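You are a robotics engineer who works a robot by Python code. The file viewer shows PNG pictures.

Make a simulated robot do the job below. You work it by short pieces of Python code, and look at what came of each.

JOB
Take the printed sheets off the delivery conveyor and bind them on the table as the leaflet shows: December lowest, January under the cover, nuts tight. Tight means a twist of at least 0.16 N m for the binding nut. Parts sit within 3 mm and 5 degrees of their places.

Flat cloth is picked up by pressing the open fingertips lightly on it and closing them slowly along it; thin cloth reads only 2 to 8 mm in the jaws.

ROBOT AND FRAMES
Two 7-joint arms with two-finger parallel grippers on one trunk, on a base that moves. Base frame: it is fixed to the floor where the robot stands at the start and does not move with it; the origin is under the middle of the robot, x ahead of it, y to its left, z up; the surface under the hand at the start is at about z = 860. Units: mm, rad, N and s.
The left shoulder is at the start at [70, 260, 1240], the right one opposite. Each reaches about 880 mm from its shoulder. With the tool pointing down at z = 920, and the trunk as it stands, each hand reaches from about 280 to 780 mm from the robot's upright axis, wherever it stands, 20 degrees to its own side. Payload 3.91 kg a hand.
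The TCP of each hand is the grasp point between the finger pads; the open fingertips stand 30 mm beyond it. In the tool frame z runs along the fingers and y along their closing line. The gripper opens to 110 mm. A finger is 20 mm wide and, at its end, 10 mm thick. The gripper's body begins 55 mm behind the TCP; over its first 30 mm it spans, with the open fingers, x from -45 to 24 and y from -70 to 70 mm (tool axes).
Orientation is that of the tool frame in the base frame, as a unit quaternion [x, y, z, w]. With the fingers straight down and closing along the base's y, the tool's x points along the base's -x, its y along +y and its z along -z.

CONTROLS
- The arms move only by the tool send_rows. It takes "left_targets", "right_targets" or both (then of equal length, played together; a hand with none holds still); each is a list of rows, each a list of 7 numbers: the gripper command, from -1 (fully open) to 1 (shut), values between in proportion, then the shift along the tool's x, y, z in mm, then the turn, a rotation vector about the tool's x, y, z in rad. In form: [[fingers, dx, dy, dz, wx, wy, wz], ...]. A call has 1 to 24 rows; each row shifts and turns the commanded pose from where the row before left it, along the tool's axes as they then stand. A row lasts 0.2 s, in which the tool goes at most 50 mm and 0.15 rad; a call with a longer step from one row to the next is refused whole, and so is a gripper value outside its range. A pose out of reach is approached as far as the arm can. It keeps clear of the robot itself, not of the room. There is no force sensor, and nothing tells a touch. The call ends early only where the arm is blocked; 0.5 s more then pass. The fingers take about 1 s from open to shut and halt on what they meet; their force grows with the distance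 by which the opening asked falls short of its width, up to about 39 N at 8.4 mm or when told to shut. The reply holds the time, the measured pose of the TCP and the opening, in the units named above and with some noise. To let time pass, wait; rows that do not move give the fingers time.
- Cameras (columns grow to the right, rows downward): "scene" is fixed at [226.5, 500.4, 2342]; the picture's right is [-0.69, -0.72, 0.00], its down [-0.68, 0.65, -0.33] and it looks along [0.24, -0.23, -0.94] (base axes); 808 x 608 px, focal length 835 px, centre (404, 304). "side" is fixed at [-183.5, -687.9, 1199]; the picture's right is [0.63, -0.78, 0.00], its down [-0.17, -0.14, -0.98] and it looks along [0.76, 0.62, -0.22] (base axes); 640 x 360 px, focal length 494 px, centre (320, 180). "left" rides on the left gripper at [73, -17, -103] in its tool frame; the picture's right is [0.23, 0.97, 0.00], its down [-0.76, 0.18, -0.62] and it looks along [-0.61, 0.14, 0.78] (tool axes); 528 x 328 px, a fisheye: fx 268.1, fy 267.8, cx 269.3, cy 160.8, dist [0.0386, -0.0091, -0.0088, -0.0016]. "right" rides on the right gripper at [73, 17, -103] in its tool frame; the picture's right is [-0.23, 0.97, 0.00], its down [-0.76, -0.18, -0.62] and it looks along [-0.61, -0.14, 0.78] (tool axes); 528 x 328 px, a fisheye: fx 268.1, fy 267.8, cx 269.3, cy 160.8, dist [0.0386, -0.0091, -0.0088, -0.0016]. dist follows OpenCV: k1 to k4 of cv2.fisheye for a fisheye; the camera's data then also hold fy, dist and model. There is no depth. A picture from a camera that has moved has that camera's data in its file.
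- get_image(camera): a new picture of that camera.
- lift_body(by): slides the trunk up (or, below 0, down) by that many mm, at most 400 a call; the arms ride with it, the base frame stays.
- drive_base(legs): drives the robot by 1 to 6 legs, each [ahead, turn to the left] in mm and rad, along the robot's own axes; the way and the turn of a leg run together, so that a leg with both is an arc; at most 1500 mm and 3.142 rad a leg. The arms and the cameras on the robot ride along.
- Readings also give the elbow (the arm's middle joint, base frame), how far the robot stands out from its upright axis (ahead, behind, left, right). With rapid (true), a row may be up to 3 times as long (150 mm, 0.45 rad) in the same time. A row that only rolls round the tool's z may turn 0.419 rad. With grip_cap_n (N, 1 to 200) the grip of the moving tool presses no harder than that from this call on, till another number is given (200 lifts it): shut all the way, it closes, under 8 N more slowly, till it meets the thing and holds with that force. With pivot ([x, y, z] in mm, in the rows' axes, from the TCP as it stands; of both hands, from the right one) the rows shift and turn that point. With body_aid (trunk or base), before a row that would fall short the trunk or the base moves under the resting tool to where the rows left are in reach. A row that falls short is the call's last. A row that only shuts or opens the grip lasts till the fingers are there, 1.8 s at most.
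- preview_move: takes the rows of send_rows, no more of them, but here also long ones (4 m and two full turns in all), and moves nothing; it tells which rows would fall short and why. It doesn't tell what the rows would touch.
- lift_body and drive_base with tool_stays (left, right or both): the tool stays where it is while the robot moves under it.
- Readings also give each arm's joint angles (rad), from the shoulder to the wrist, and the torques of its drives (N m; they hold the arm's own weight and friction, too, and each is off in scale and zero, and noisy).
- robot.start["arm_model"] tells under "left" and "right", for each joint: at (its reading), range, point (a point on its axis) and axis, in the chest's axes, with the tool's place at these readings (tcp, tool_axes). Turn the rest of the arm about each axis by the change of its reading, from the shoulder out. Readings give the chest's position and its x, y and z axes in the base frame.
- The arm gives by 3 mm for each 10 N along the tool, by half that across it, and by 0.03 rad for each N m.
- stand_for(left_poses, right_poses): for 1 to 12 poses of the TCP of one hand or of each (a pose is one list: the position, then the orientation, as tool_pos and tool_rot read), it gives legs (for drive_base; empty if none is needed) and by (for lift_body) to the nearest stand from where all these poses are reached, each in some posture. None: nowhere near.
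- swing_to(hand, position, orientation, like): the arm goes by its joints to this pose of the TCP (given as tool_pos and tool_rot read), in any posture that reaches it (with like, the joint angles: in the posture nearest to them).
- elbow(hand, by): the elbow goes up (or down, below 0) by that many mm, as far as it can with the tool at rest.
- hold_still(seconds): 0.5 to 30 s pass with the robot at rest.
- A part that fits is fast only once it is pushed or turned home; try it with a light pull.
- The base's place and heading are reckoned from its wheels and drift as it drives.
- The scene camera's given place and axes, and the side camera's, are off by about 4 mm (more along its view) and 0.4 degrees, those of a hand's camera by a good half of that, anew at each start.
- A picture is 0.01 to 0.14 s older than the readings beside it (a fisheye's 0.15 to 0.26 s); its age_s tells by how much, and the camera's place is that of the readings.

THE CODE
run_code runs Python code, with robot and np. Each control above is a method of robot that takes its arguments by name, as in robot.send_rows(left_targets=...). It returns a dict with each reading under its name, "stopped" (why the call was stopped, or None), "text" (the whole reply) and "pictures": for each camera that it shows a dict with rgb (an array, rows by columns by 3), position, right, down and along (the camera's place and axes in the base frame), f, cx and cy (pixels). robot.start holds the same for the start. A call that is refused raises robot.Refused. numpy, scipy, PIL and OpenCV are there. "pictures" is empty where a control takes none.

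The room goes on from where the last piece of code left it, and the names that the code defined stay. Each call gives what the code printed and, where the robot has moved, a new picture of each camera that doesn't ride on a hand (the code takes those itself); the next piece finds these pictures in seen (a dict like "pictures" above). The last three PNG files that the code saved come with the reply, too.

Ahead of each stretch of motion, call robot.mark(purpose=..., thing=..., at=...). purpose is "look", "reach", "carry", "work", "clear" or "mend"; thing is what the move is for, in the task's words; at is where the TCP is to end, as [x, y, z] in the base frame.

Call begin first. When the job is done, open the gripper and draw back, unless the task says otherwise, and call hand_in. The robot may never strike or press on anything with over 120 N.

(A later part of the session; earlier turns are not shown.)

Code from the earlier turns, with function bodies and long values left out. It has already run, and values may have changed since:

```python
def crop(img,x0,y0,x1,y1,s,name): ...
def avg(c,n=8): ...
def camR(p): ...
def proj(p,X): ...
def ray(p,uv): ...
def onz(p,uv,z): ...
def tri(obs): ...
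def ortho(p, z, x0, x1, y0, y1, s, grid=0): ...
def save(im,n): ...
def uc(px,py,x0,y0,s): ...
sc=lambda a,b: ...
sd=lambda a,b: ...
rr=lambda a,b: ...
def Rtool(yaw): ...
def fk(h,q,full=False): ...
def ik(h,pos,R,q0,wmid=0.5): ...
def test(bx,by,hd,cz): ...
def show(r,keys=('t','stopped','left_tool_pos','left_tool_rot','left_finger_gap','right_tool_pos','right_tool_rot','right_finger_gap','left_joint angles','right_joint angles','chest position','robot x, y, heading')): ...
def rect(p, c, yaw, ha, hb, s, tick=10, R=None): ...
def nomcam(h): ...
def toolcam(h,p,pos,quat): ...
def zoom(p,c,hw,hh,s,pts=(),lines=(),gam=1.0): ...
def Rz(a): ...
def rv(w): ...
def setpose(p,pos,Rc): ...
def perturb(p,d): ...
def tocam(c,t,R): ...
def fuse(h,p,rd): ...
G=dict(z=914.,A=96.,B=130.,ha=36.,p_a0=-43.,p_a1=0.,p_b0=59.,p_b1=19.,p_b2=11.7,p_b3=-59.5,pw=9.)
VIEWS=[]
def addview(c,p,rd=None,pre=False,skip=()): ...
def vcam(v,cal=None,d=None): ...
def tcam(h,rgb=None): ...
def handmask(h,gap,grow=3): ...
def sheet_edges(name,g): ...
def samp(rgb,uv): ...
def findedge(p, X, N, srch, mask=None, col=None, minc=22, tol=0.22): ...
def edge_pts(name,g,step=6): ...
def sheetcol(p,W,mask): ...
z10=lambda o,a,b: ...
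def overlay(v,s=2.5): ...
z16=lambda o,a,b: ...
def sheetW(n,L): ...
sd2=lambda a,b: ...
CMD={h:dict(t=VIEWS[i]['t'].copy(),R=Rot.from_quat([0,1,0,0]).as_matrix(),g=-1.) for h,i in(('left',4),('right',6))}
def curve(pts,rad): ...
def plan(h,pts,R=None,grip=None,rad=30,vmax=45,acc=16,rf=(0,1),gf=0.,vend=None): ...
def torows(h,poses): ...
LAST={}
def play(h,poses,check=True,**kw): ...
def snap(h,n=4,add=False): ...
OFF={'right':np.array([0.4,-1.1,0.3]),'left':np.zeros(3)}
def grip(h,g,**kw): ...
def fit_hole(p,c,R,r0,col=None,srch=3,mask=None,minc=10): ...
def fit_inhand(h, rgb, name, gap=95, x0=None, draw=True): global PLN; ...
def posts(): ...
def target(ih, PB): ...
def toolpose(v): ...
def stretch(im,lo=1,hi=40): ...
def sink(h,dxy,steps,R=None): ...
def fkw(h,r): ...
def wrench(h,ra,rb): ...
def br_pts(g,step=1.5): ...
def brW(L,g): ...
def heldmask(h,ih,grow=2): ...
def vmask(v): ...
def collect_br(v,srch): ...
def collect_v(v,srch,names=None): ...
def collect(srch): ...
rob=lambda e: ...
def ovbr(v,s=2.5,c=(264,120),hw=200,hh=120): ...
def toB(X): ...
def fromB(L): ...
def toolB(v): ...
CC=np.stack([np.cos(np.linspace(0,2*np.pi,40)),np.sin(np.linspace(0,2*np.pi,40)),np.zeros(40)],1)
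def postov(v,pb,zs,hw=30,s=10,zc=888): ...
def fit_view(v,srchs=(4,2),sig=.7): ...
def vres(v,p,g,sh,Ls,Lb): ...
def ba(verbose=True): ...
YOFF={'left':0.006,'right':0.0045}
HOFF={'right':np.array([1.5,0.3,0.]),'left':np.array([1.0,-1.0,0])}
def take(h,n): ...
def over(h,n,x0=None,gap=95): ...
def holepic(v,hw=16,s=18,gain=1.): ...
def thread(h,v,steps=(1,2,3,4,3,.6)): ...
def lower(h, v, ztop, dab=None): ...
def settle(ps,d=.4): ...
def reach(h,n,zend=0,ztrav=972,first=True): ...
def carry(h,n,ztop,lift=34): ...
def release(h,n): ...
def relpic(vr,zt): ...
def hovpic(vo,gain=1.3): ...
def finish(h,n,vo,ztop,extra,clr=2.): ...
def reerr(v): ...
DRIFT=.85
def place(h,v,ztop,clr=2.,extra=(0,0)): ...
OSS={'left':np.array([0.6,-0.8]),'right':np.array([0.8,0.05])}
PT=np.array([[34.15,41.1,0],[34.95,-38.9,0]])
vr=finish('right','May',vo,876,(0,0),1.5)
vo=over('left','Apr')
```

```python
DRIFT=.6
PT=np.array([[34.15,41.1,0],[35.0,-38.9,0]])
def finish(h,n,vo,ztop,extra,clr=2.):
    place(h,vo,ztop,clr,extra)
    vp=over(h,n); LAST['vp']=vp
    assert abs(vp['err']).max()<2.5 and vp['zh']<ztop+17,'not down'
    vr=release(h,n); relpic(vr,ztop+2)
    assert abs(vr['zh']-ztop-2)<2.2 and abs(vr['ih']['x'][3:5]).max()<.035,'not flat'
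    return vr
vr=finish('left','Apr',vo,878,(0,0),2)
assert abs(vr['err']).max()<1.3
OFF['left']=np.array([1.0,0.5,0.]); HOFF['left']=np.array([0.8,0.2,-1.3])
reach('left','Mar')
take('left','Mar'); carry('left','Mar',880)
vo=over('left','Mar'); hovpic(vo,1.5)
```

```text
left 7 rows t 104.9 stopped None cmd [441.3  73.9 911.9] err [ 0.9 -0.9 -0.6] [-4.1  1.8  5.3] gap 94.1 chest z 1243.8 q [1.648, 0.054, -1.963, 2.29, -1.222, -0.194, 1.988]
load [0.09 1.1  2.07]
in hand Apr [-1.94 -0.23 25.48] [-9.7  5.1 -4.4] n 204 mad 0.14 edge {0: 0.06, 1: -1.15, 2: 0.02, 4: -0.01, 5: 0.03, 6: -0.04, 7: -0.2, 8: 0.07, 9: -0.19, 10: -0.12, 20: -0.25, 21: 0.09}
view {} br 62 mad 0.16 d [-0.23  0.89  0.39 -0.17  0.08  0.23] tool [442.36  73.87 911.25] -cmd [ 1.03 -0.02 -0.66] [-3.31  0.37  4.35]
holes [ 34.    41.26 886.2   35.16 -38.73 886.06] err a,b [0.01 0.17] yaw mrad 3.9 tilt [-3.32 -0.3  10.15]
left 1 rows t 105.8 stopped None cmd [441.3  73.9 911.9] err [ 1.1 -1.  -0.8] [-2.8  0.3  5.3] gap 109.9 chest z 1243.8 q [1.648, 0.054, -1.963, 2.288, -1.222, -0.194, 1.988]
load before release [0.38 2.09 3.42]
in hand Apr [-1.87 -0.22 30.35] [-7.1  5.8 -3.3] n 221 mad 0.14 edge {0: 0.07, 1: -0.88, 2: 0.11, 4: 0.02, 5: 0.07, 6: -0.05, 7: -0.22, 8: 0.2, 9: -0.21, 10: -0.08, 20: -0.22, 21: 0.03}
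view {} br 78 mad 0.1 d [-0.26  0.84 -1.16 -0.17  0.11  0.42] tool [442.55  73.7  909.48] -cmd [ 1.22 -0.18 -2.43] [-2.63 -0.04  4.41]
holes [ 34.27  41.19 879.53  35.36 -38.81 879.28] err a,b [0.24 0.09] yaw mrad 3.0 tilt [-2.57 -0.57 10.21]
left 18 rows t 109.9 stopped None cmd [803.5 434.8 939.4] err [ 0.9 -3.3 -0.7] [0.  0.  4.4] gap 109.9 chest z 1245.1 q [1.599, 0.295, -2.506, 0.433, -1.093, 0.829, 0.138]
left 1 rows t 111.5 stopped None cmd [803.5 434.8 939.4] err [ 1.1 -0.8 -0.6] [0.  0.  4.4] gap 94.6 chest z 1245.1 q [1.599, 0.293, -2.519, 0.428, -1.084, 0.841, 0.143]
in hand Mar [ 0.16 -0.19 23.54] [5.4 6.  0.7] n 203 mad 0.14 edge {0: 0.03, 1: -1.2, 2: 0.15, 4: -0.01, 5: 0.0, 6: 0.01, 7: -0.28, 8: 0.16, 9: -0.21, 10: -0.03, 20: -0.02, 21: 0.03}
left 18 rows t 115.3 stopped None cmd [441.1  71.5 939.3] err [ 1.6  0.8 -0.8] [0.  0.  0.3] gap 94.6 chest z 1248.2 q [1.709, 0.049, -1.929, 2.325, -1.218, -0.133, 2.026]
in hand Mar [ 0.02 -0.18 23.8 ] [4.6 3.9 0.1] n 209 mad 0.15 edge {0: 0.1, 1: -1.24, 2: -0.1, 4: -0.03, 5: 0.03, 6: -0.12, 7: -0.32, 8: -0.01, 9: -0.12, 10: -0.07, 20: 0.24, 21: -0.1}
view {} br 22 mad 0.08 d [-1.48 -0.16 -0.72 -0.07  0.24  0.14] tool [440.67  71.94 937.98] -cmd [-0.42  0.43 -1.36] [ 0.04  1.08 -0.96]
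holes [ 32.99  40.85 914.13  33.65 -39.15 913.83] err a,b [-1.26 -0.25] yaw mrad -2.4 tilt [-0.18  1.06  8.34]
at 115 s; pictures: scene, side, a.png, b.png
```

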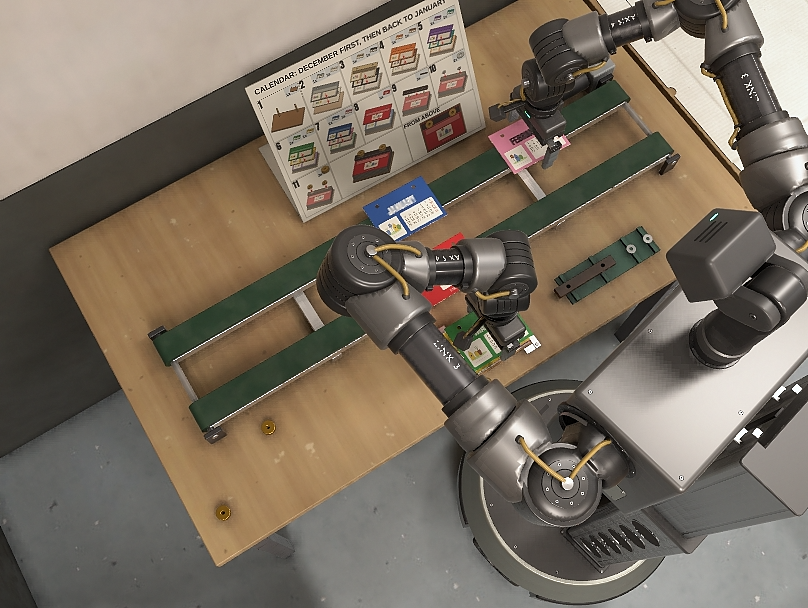

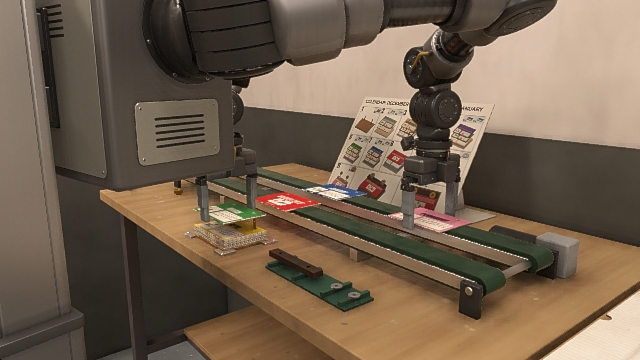

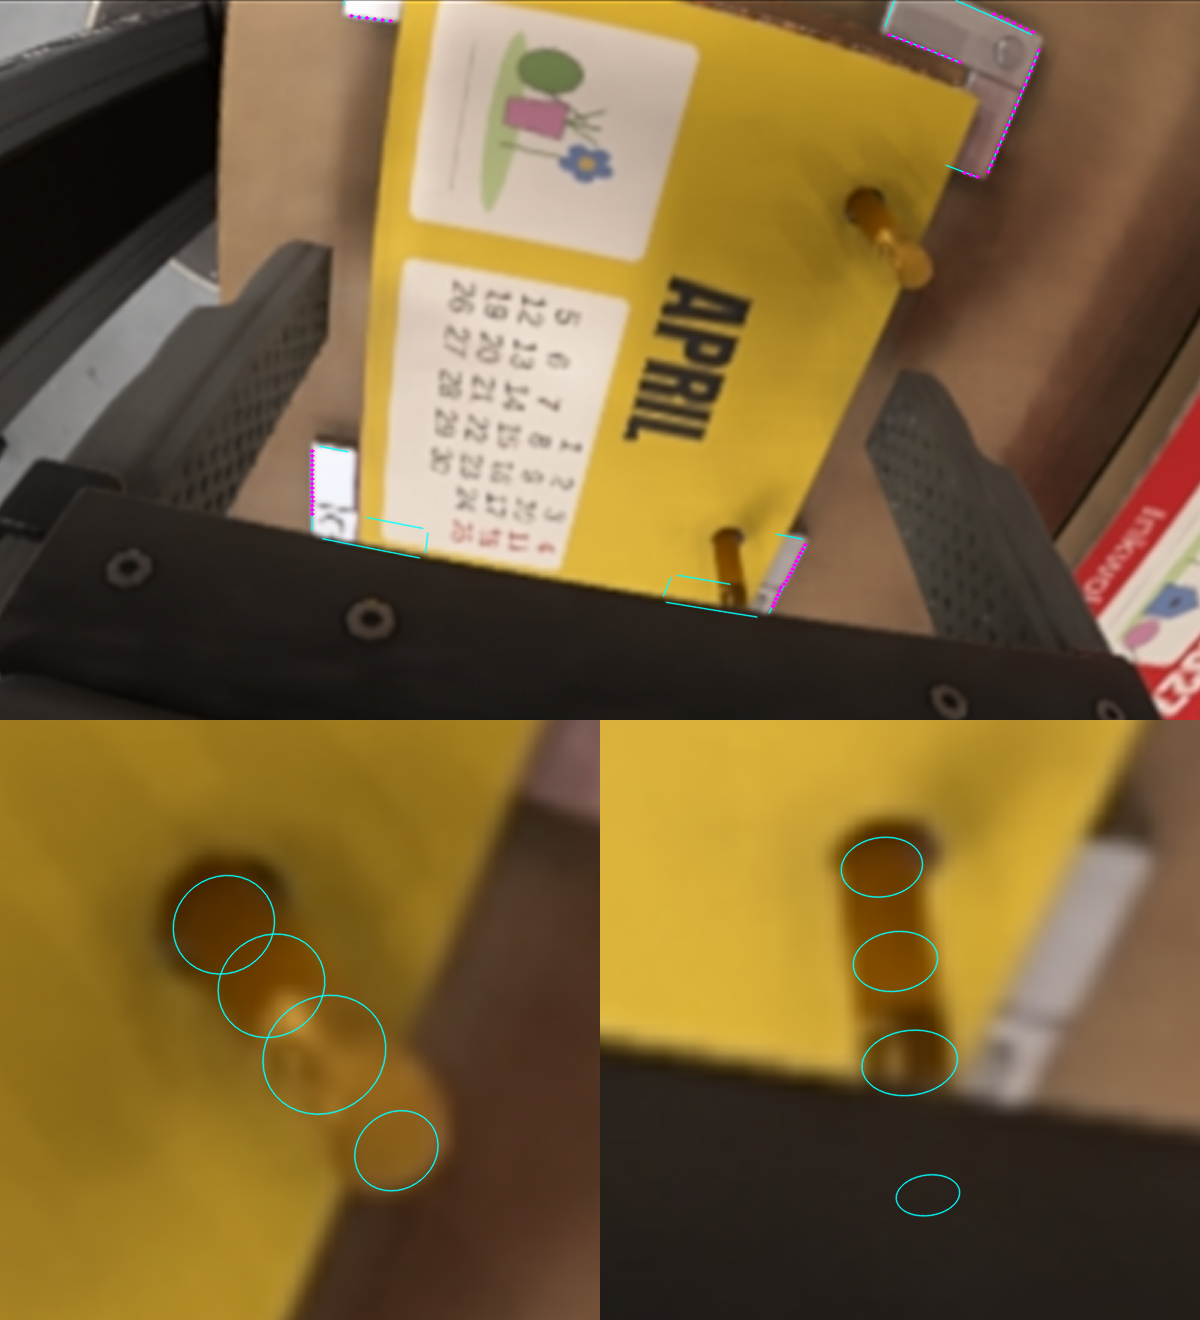

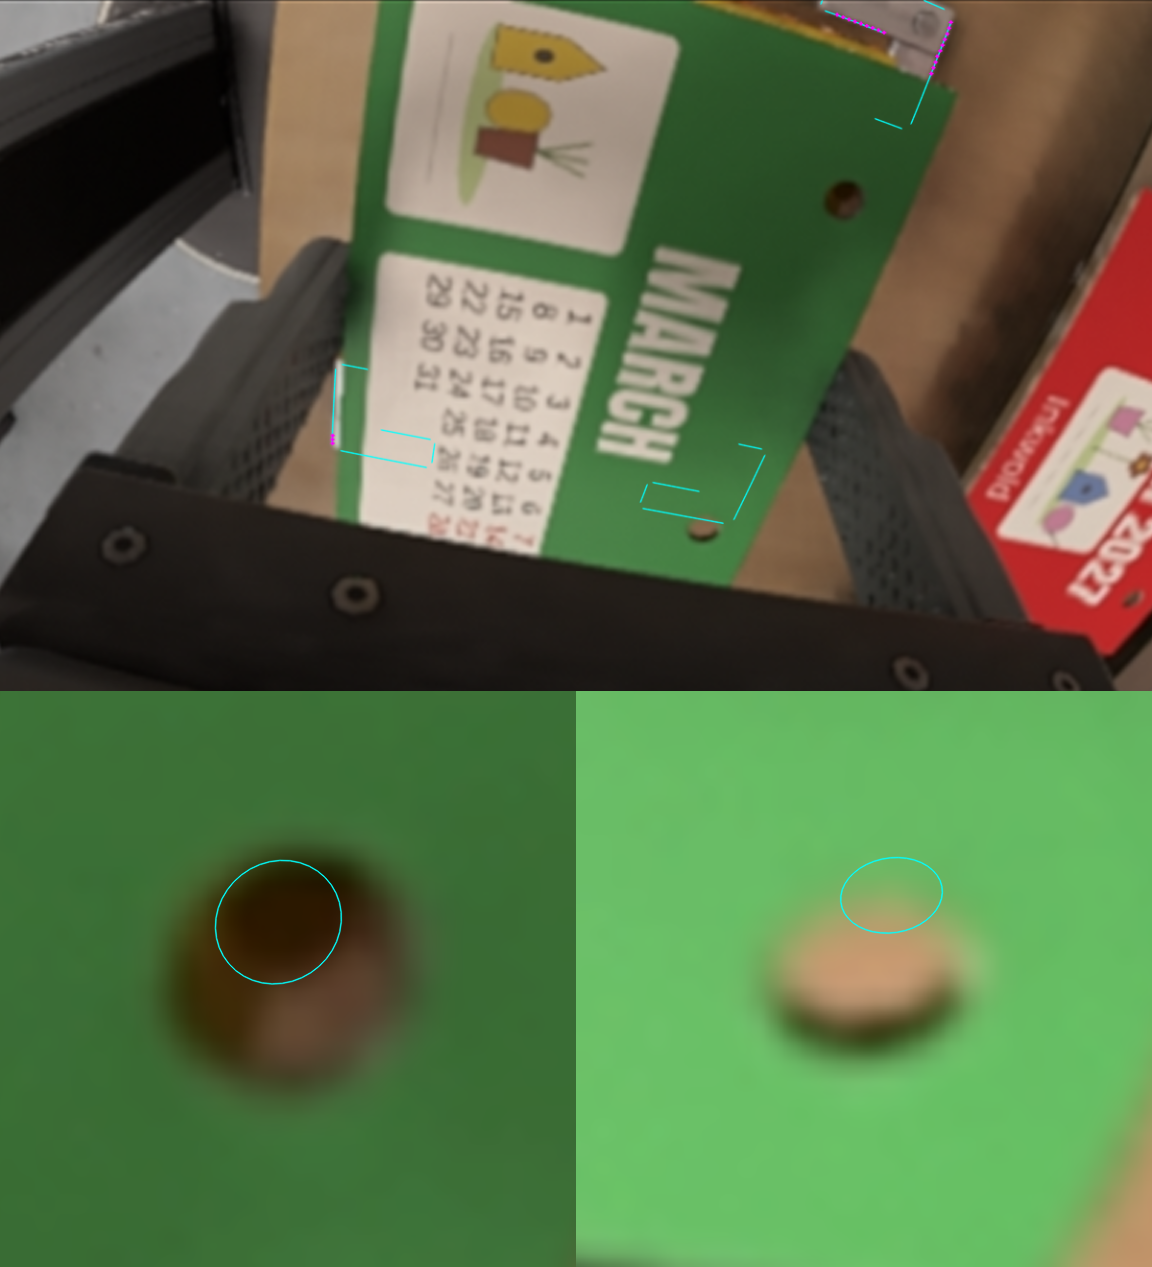

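```python
vr=finish('left','Mar',vo,879.7,(0,0),1.5)
cl0=vcam(VIEWS[3]); cl1=vcam(VIEWS[4]); cs=vcam(VIEWS[0]); cd=vcam(VIEWS[2])
NUT=[tri([(cl1,uc(912,151,0,0,2.5)),(cl0,rr(642,323))])[0],tri([(cl1,uc(1246,155,0,0,2.5)),(cl0,rr(898,296))])[0]]
print(NUT,toB(NUT))
save(np.vstack([np.hstack([rect(c,np.r_[n[:2],870],G['byaw'],22,22,10,5) for c in(cl0,cl1,cs)]) for n in NUT]),'b.png')
save(zoom(cd,proj(cd,NUT[0]),14,14,30,lines=[proj(cd,CC*12.5+np.r_[NUT[0][:2],z]) for z in(857,870)])[0],'c.png')
```

```text
left 7 rows t 116.9 stopped None cmd [441.7  72.2 913.1] err [ 1.1 -1.2 -0.2] [-1.5 -1.3  2.3] gap 94.6 chest z 1248.2 q [1.648, 0.047, -1.969, 2.283, -1.215, -0.195, 1.991]
load [ 0.34 -3.15  1.34]
in hand Mar [-0.16 -0.19 23.41] [  0.2 119.1   0.3] n 213 mad 0.15 edge {0: 0.07, 1: -1.09, 2: -0.21, 4: 0.04, 5: 0.02, 6: -0.13, 7: -0.25, 8: -0.06, 9: -0.07, 10: -0.21, 11: -0.1, 20: -0.17, 21: -0.04}
view {} br 54 mad 0.1 d [-0.64  0.44  0.54 -0.1   0.1   0.04] tool [442.14  71.82 913.15] -cmd [ 0.39 -0.33  0.09] [-0.44  0.6   3.42]
holes [ 34.19  40.8  894.45  35.36 -38.63 884.98] err a,b [ 0.2  -0.02] yaw mrad 4.0 tilt [-0.55  0.5  15.13]
left 1 rows t 117.7 stopped None cmd [441.7  72.2 913.1] err [ 1.  -0.8 -0.5] [-1.5 -1.3  3.5] gap 110.0 chest z 1248.2 q [1.646, 0.047, -1.969, 2.283, -1.216, -0.195, 1.991]
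load before release [-0.79 -4.45  1.51]
in hand Mar [-0.39  0.08 30.45] [-6.1  4.6  2.7] n 229 mad 0.14 edge {0: 0.06, 1: -0.91, 2: -0.15, 4: 0.06, 5: 0.03, 6: -0.11, 7: -0.17, 8: 0.09, 9: -0.18, 10: -0.1, 11: -0.01, 20: -0.24, 21: -0.02}
view {} br 75 mad 0.12 d [-0.76  1.04 -0.5  -0.14  0.15  0.37] tool [441.89  72.77 911.81] -cmd [ 0.15  0.62 -1.24] [-0.4   0.57  4.29]
holes [ 34.09  41.68 881.73  35.15 -38.31 881.4 ] err a,b [0.05 0.58] yaw mrad 2.7 tilt [-0.51  0.48 16.  ]
[array([594.93, 469.29, 868.44]), array([536.46, 623.33, 867.88])] [[ 67.72 421.09 868.44]
 [-21.1  559.86 867.88]]
at 118 s; pictures: scene, side, a.png, b.png, c.png
```

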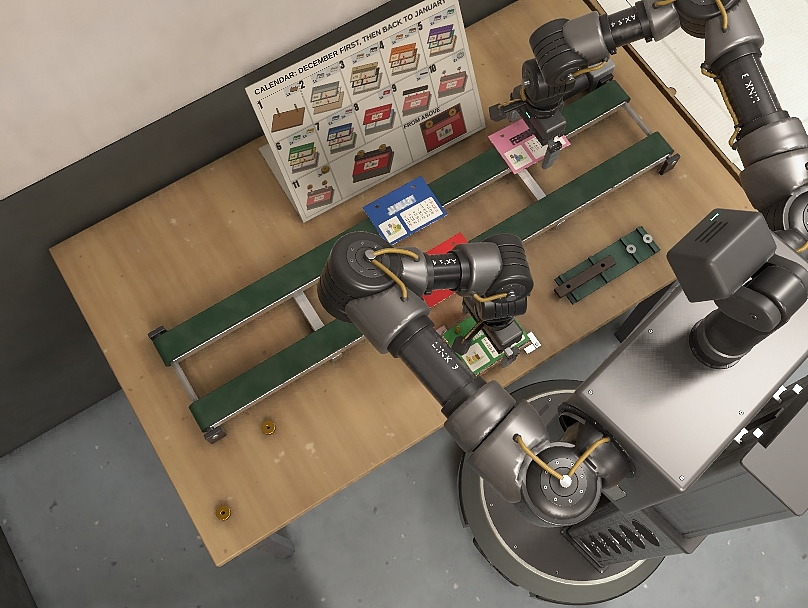

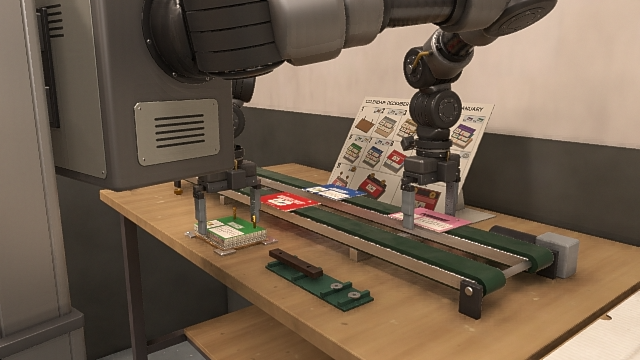

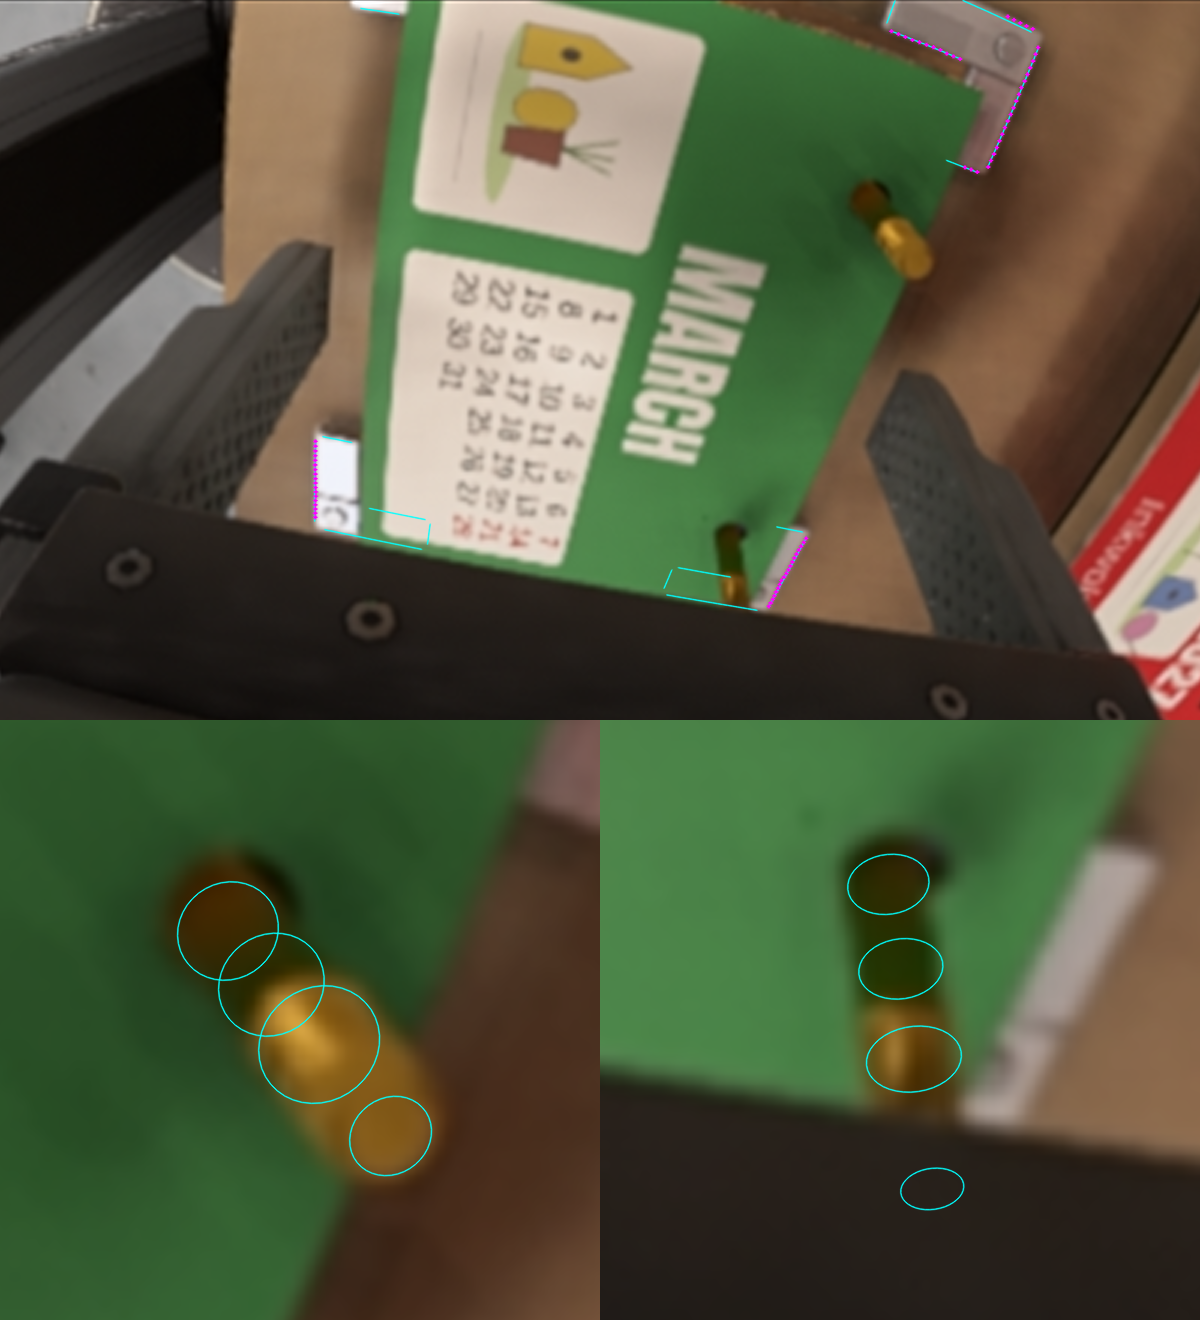

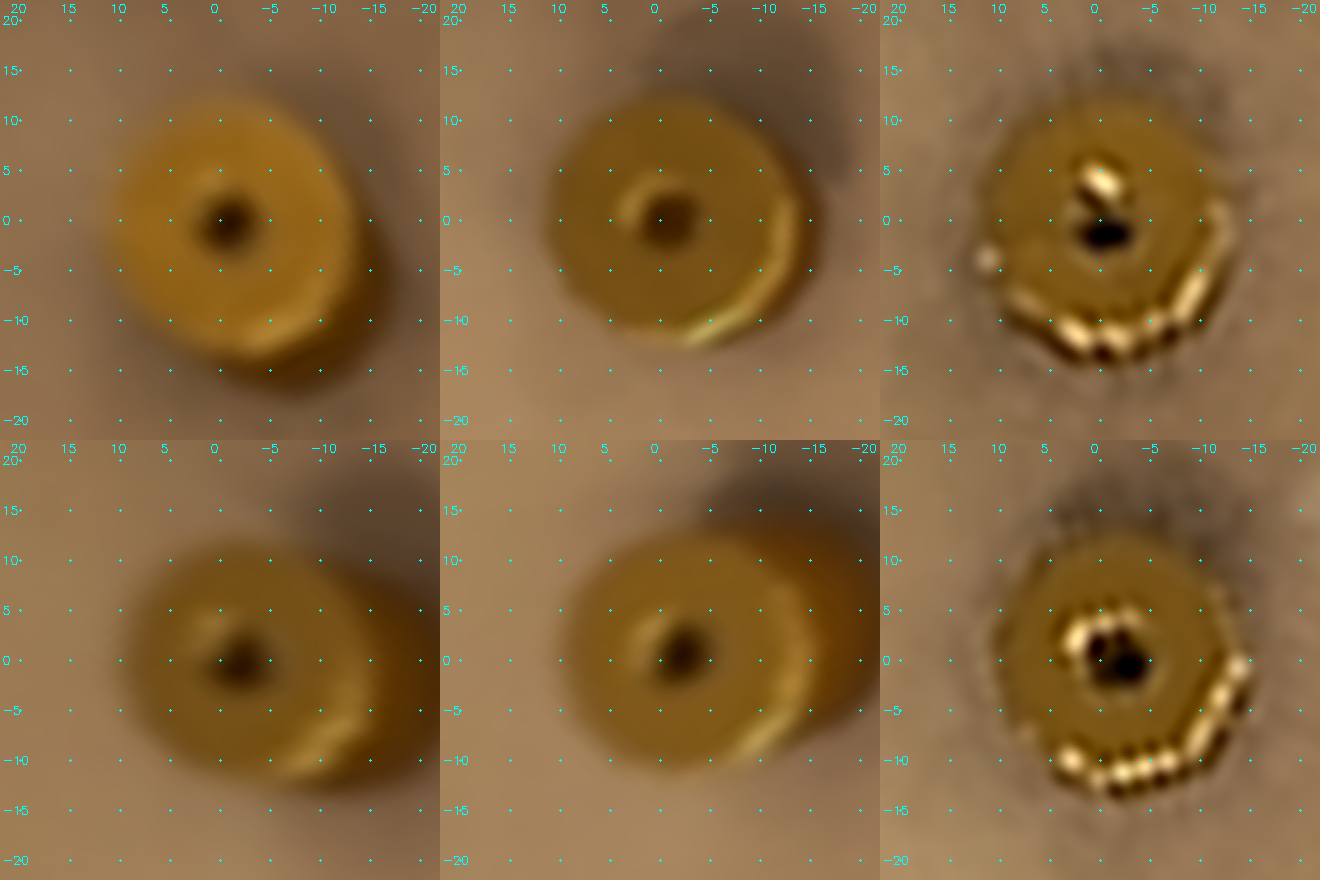

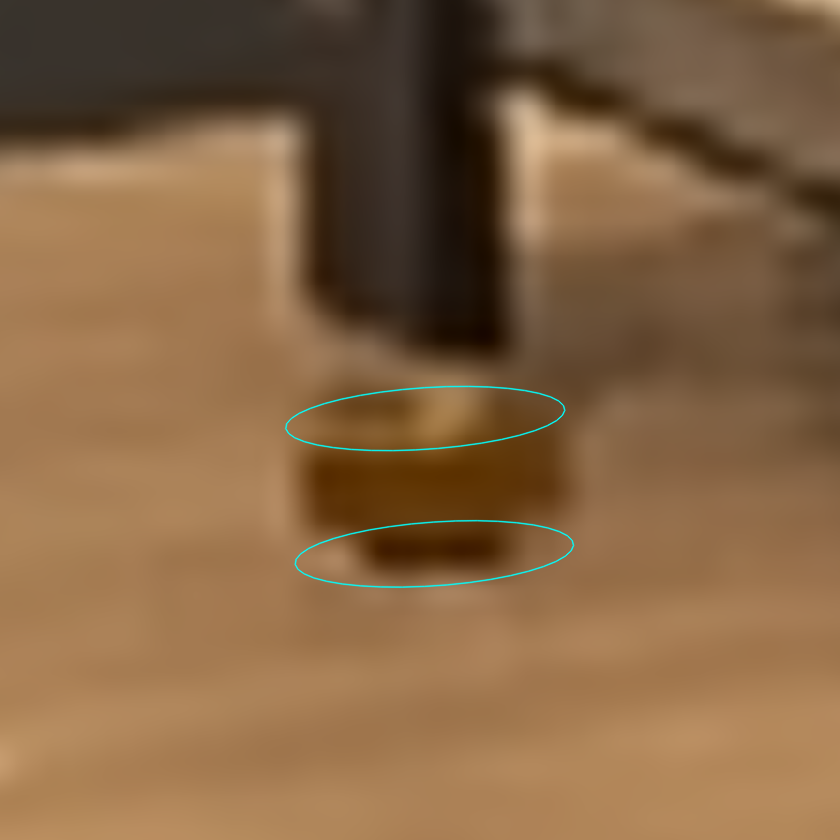

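```python
NUT=[np.array([594.8,468.5,870.]),np.array([536.0,621.2,870.])]
gopen=lambda w:1-2*w/110
def go(h,pts,R=None,**kw):
    kw2={k:kw.pop(k) for k in('grip_cap_n',) if k in kw}; st=kw.pop('settle',False)
    ps=plan(h,pts,R,**kw)
    if st: ps=settle(ps)
    pv=robot.preview_move(**{h+'_targets':torows(h,ps)})['text']
    if pv!='every row is in reach': raise RuntimeError(pv)
    return play(h,ps,check=False,**kw2)
c=CMD['left']['t']; end=np.r_[NUT[0][:2],918]-[.8,-.3,-1.2]
robot.mark(purpose='reach',thing='binding nut',at=[NUT[0][0],NUT[0][1],892])
go('left',[np.r_[c[:2],972],np.r_[end[:2],972],end],Rtool(G['byaw']+np.pi/2),rad=[22,25],rf=(.1,.92),grip=gopen(44),gf=.25,settle=True)
vn=snap('left',6); save(zoom(vn,(264,164),264,164,2.5)[0],'c.png')
PT=np.array([[34.05,41.2,0],[34.9,-38.8,0]])
HOFF['right']=np.array([0.3,1.0,-.5]); YOFF['right']=0.001
take('right','Feb'); carry('right','Feb',882)
vo=over('right','Feb'); hovpic(vo,1.1)
```

```text
left 19 rows t 122.0 stopped None cmd [594.  468.8 919.2] err [ 2.5 -0.4 -0.3] [-1.8  2.2  4.2] gap 61.6 chest z 1240.7 q [1.773, 1.04, -2.096, 1.73, -1.21, 0.047, 2.037]
right 1 rows t 124.0 stopped None cmd [ 656.8 -266.   940. ] err [ 2.4 -0.5 -1. ] [-2.8  0.3 -0. ] gap 94.5 chest z 1240.8 q [1.806, 0.543, -2.126, 1.714, -1.121, 0.14, -1.758]
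in hand Feb [-0.11 -0.55 25.37] [-0.6  6.7  1. ] n 195 mad 0.22 edge {0: 0.3, 1: -0.87, 2: -0.18, 4: 0.08, 5: 0.2, 6: -0.05, 7: -0.26, 8: 0.25, 9: 0.03, 10: -0.12, 20: 0.21, 21: 0.32}
right 15 rows t 127.3 stopped None cmd [441.9  71.  940.4] err [ 0.5 -0.2  1.1] [-4.4 -1.  -2.3] gap 94.6 chest z 1242.6 q [1.742, -0.29, -1.866, 1.932, -1.196, 0.035, -0.738]
in hand Feb [-0.08 -0.52 25.38] [0.7 6.1 1.6] n 207 mad 0.14 edge {0: 0.1, 1: -0.93, 2: -0.05, 4: 0.12, 5: 0.15, 6: -0.03, 7: -0.16, 8: 0.29, 9: -0.02, 10: -0.06, 20: 0.19, 21: -0.01}
view {} br 24 mad 0.1 d [-0.21  0.68 -0.59  0.07  0.02 -0.2 ] tool [442.22  71.99 941.25] -cmd [0.31 0.98 0.87] [-2.97 -1.04 -1.04]
holes [ 34.23  41.04 916.03  34.87 -38.96 915.76] err a,b [ 0.08 -0.16] yaw mrad -2.6 tilt [-2.7  -1.62  9.62]
at 127 s; pictures: scene, side, c.png, b.png
```

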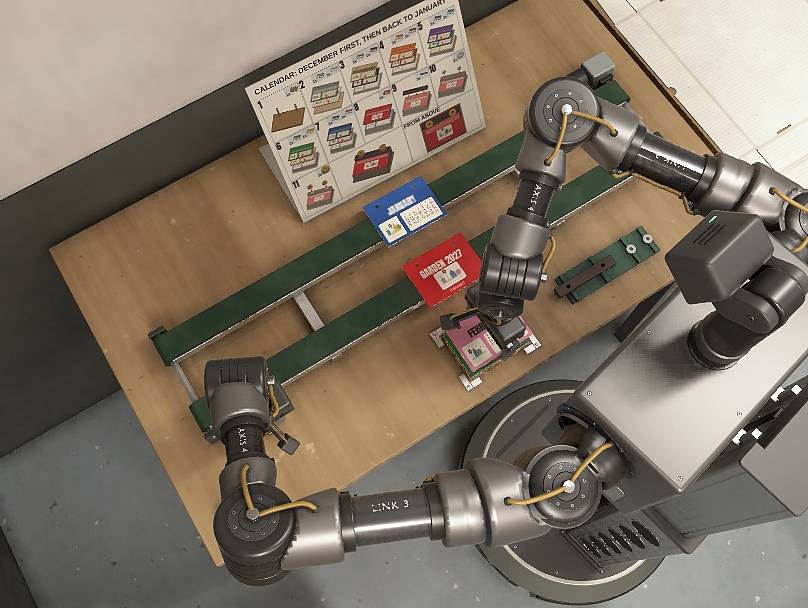

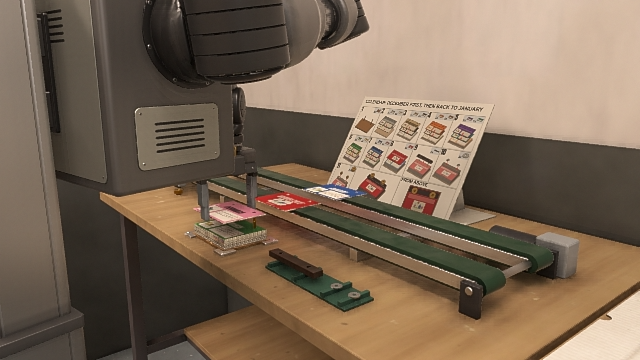

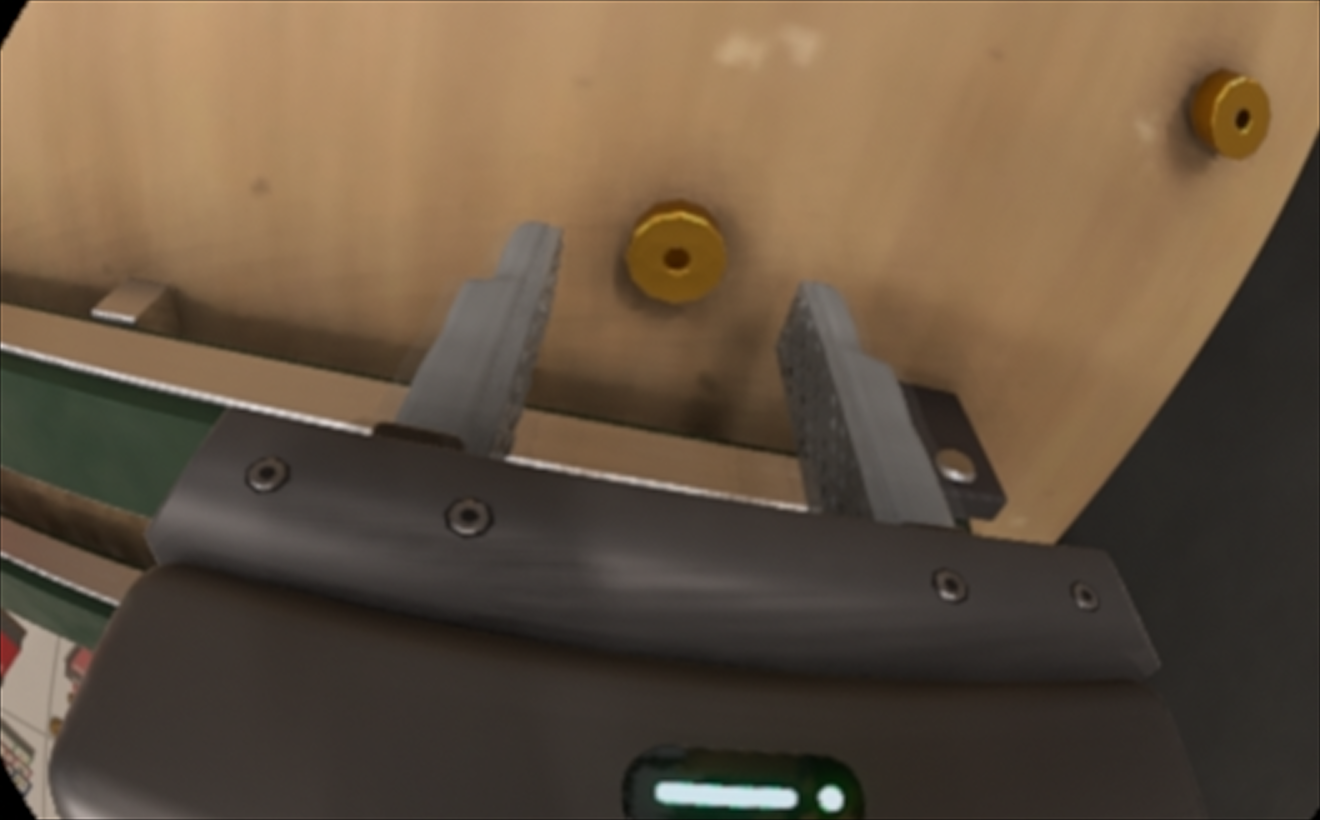

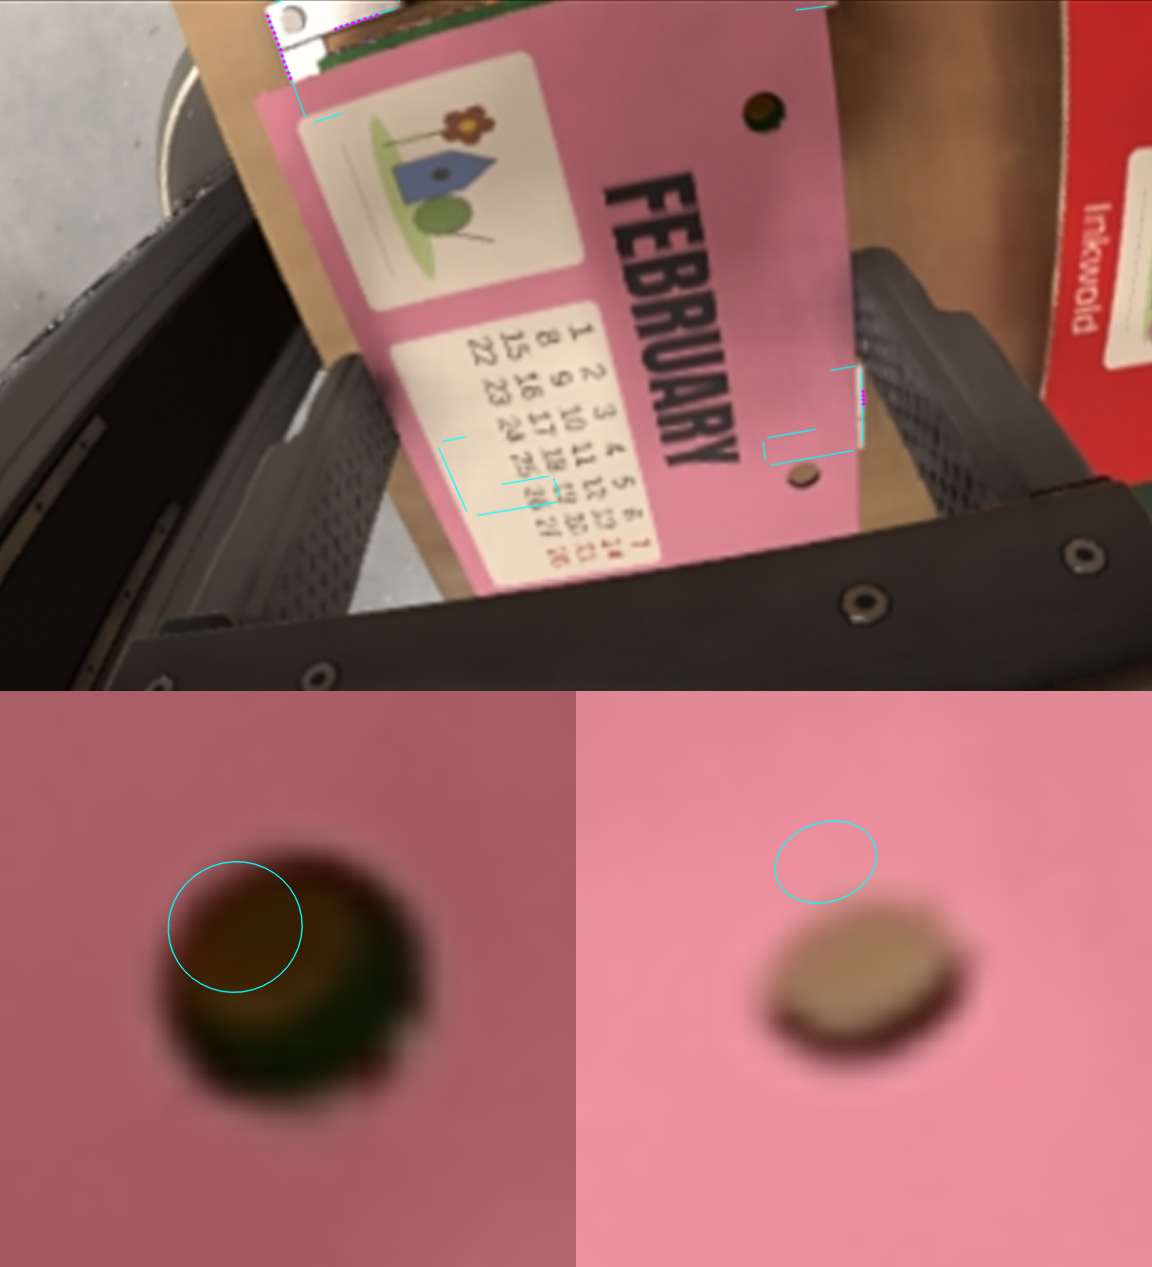

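```python
print(LAST['r']['left_finger_gap'])
vr=finish('right','Feb',vo,882,(0.1,0),1.5)
assert abs(vr['err']).max()<1.3
reach('right','Jan')
take('right','Jan'); carry('right','Jan',884)
vo=over('right','Jan'); hovpic(vo,1.6)
```

```text
43.9
right 7 rows t 129.4 stopped None cmd [441.7  71.6 913.1] err [0.6 0.5 2.6] [ 0.   0.  -2.1] gap 93.8 chest z 1242.6 q [1.686, -0.3, -1.918, 1.899, -1.176, -0.014, -0.771]
load [ 0.83 -2.16  3.88]
in hand Feb [-0.31 -0.55 20.69] [-92.6   4.1   6.3] n 198 mad 0.21 edge {0: 0.59, 1: -0.97, 2: -0.02, 4: 0.41, 5: 0.21, 6: -0.02, 7: 0.05, 8: 0.21, 9: 0.05, 10: -0.15, 20: -0.26, 21: -0.25}
view {} br 65 mad 0.1 d [ 0.22  0.47 -0.86  0.28 -0.07  0.65] tool [442.47  72.62 914.38] -cmd [0.81 0.99 1.25] [ 0.04 -1.19  0.33]
holes [ 34.16  41.52 897.18  34.76 -38.48 896.81] err a,b [-0.01  0.32] yaw mrad -3.1 tilt [ 0.28 -1.16 13.61]
right 1 rows t 130.0 stopped None cmd [441.7  71.6 913.1] err [0.7 0.8 1. ] [-2.8  0.3  0.7] gap 109.6 chest z 1242.5 q [1.684, -0.3, -1.92, 1.897, -1.175, -0.016, -0.773]
load before release [-0.3  -1.84  4.44]
in hand Feb [-0.64  0.37 29.38] [-13.4   7.    8.2] n 239 mad 0.2 edge {0: 0.1, 1: -0.48, 2: 0.14, 4: -0.02, 5: 0.19, 6: -0.18, 7: -0.42, 8: 0.16, 9: -0.1, 10: -0.04, 11: -0.05, 20: -0.34, 21: -0.18}
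view {} br 79 mad 0.07 d [-0.26  0.11 -0.27 -0.07  0.04 -0.18] tool [442.25  72.94 912.92] -cmd [ 0.59  1.31 -0.21] [-1.12  0.12  1.69]
holes [ 34.97  41.41 884.26  35.51 -38.58 883.78] err a,b [0.76 0.22] yaw mrad -3.8 tilt [-1.12 -0.1  14.97]
right 13 rows t 133.1 stopped None cmd [715.3  14.8 940. ] err [ 1.5  1.8 -0.9] [-2.8  0.3 -3.2] gap 109.6 chest z 1238.4 q [1.73, -0.225, -2.169, 0.986, -1.105, 0.468, -1.639]
right 1 rows t 134.9 stopped None cmd [715.3  14.8 940. ] err [ 1.8  1.3 -0.7] [-2.8  0.3 -3.2] gap 94.3 chest z 1238.4 q [1.73, -0.225, -2.169, 0.984, -1.107, 0.468, -1.639]
in hand Jan [-1.6 -0.5 25.3] [ 1.4  7.  -0.3] n 221 mad 0.19 edge {0: 0.1, 1: -0.58, 2: -0.05, 4: -0.03, 5: 0.16, 6: -0.18, 7: -0.41, 8: 0.18, 9: -0.08, 10: -0.15, 20: -0.14, 21: -0.03}
right 13 rows t 137.7 stopped None cmd [442.2  72.5 940.3] err [ 0.8 -1.3 -0. ] [3.1 2.5 3. ] gap 94.3 chest z 1242.2 q [1.74, -0.286, -1.866, 1.929, -1.192, 0.037, -0.749]
in hand Jan [-1.63 -0.53 25.43] [ 3.2 10.5  0.9] n 220 mad 0.2 edge {0: 0.24, 1: -0.79, 2: -0.15, 4: 0.02, 5: 0.15, 6: -0.12, 7: -0.4, 8: 0.11, 9: -0.02, 10: -0.15, 20: 0.23, 21: -0.1}
view {} br 36 mad 0.07 d [-0.23  0.02 -0.17  0.01  0.03 -0.06] tool [442.66  72.6  940.66] -cmd [0.5  0.11 0.36] [3.24 2.83 3.55]
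holes [ 34.26  40.45 915.53  35.22 -39.54 914.48] err a,b [ 0.27 -0.75] yaw mrad 1.3 tilt [ 2.61  3.42 12.91]
at 138 s; pictures: scene, side, a.png, b.png
```

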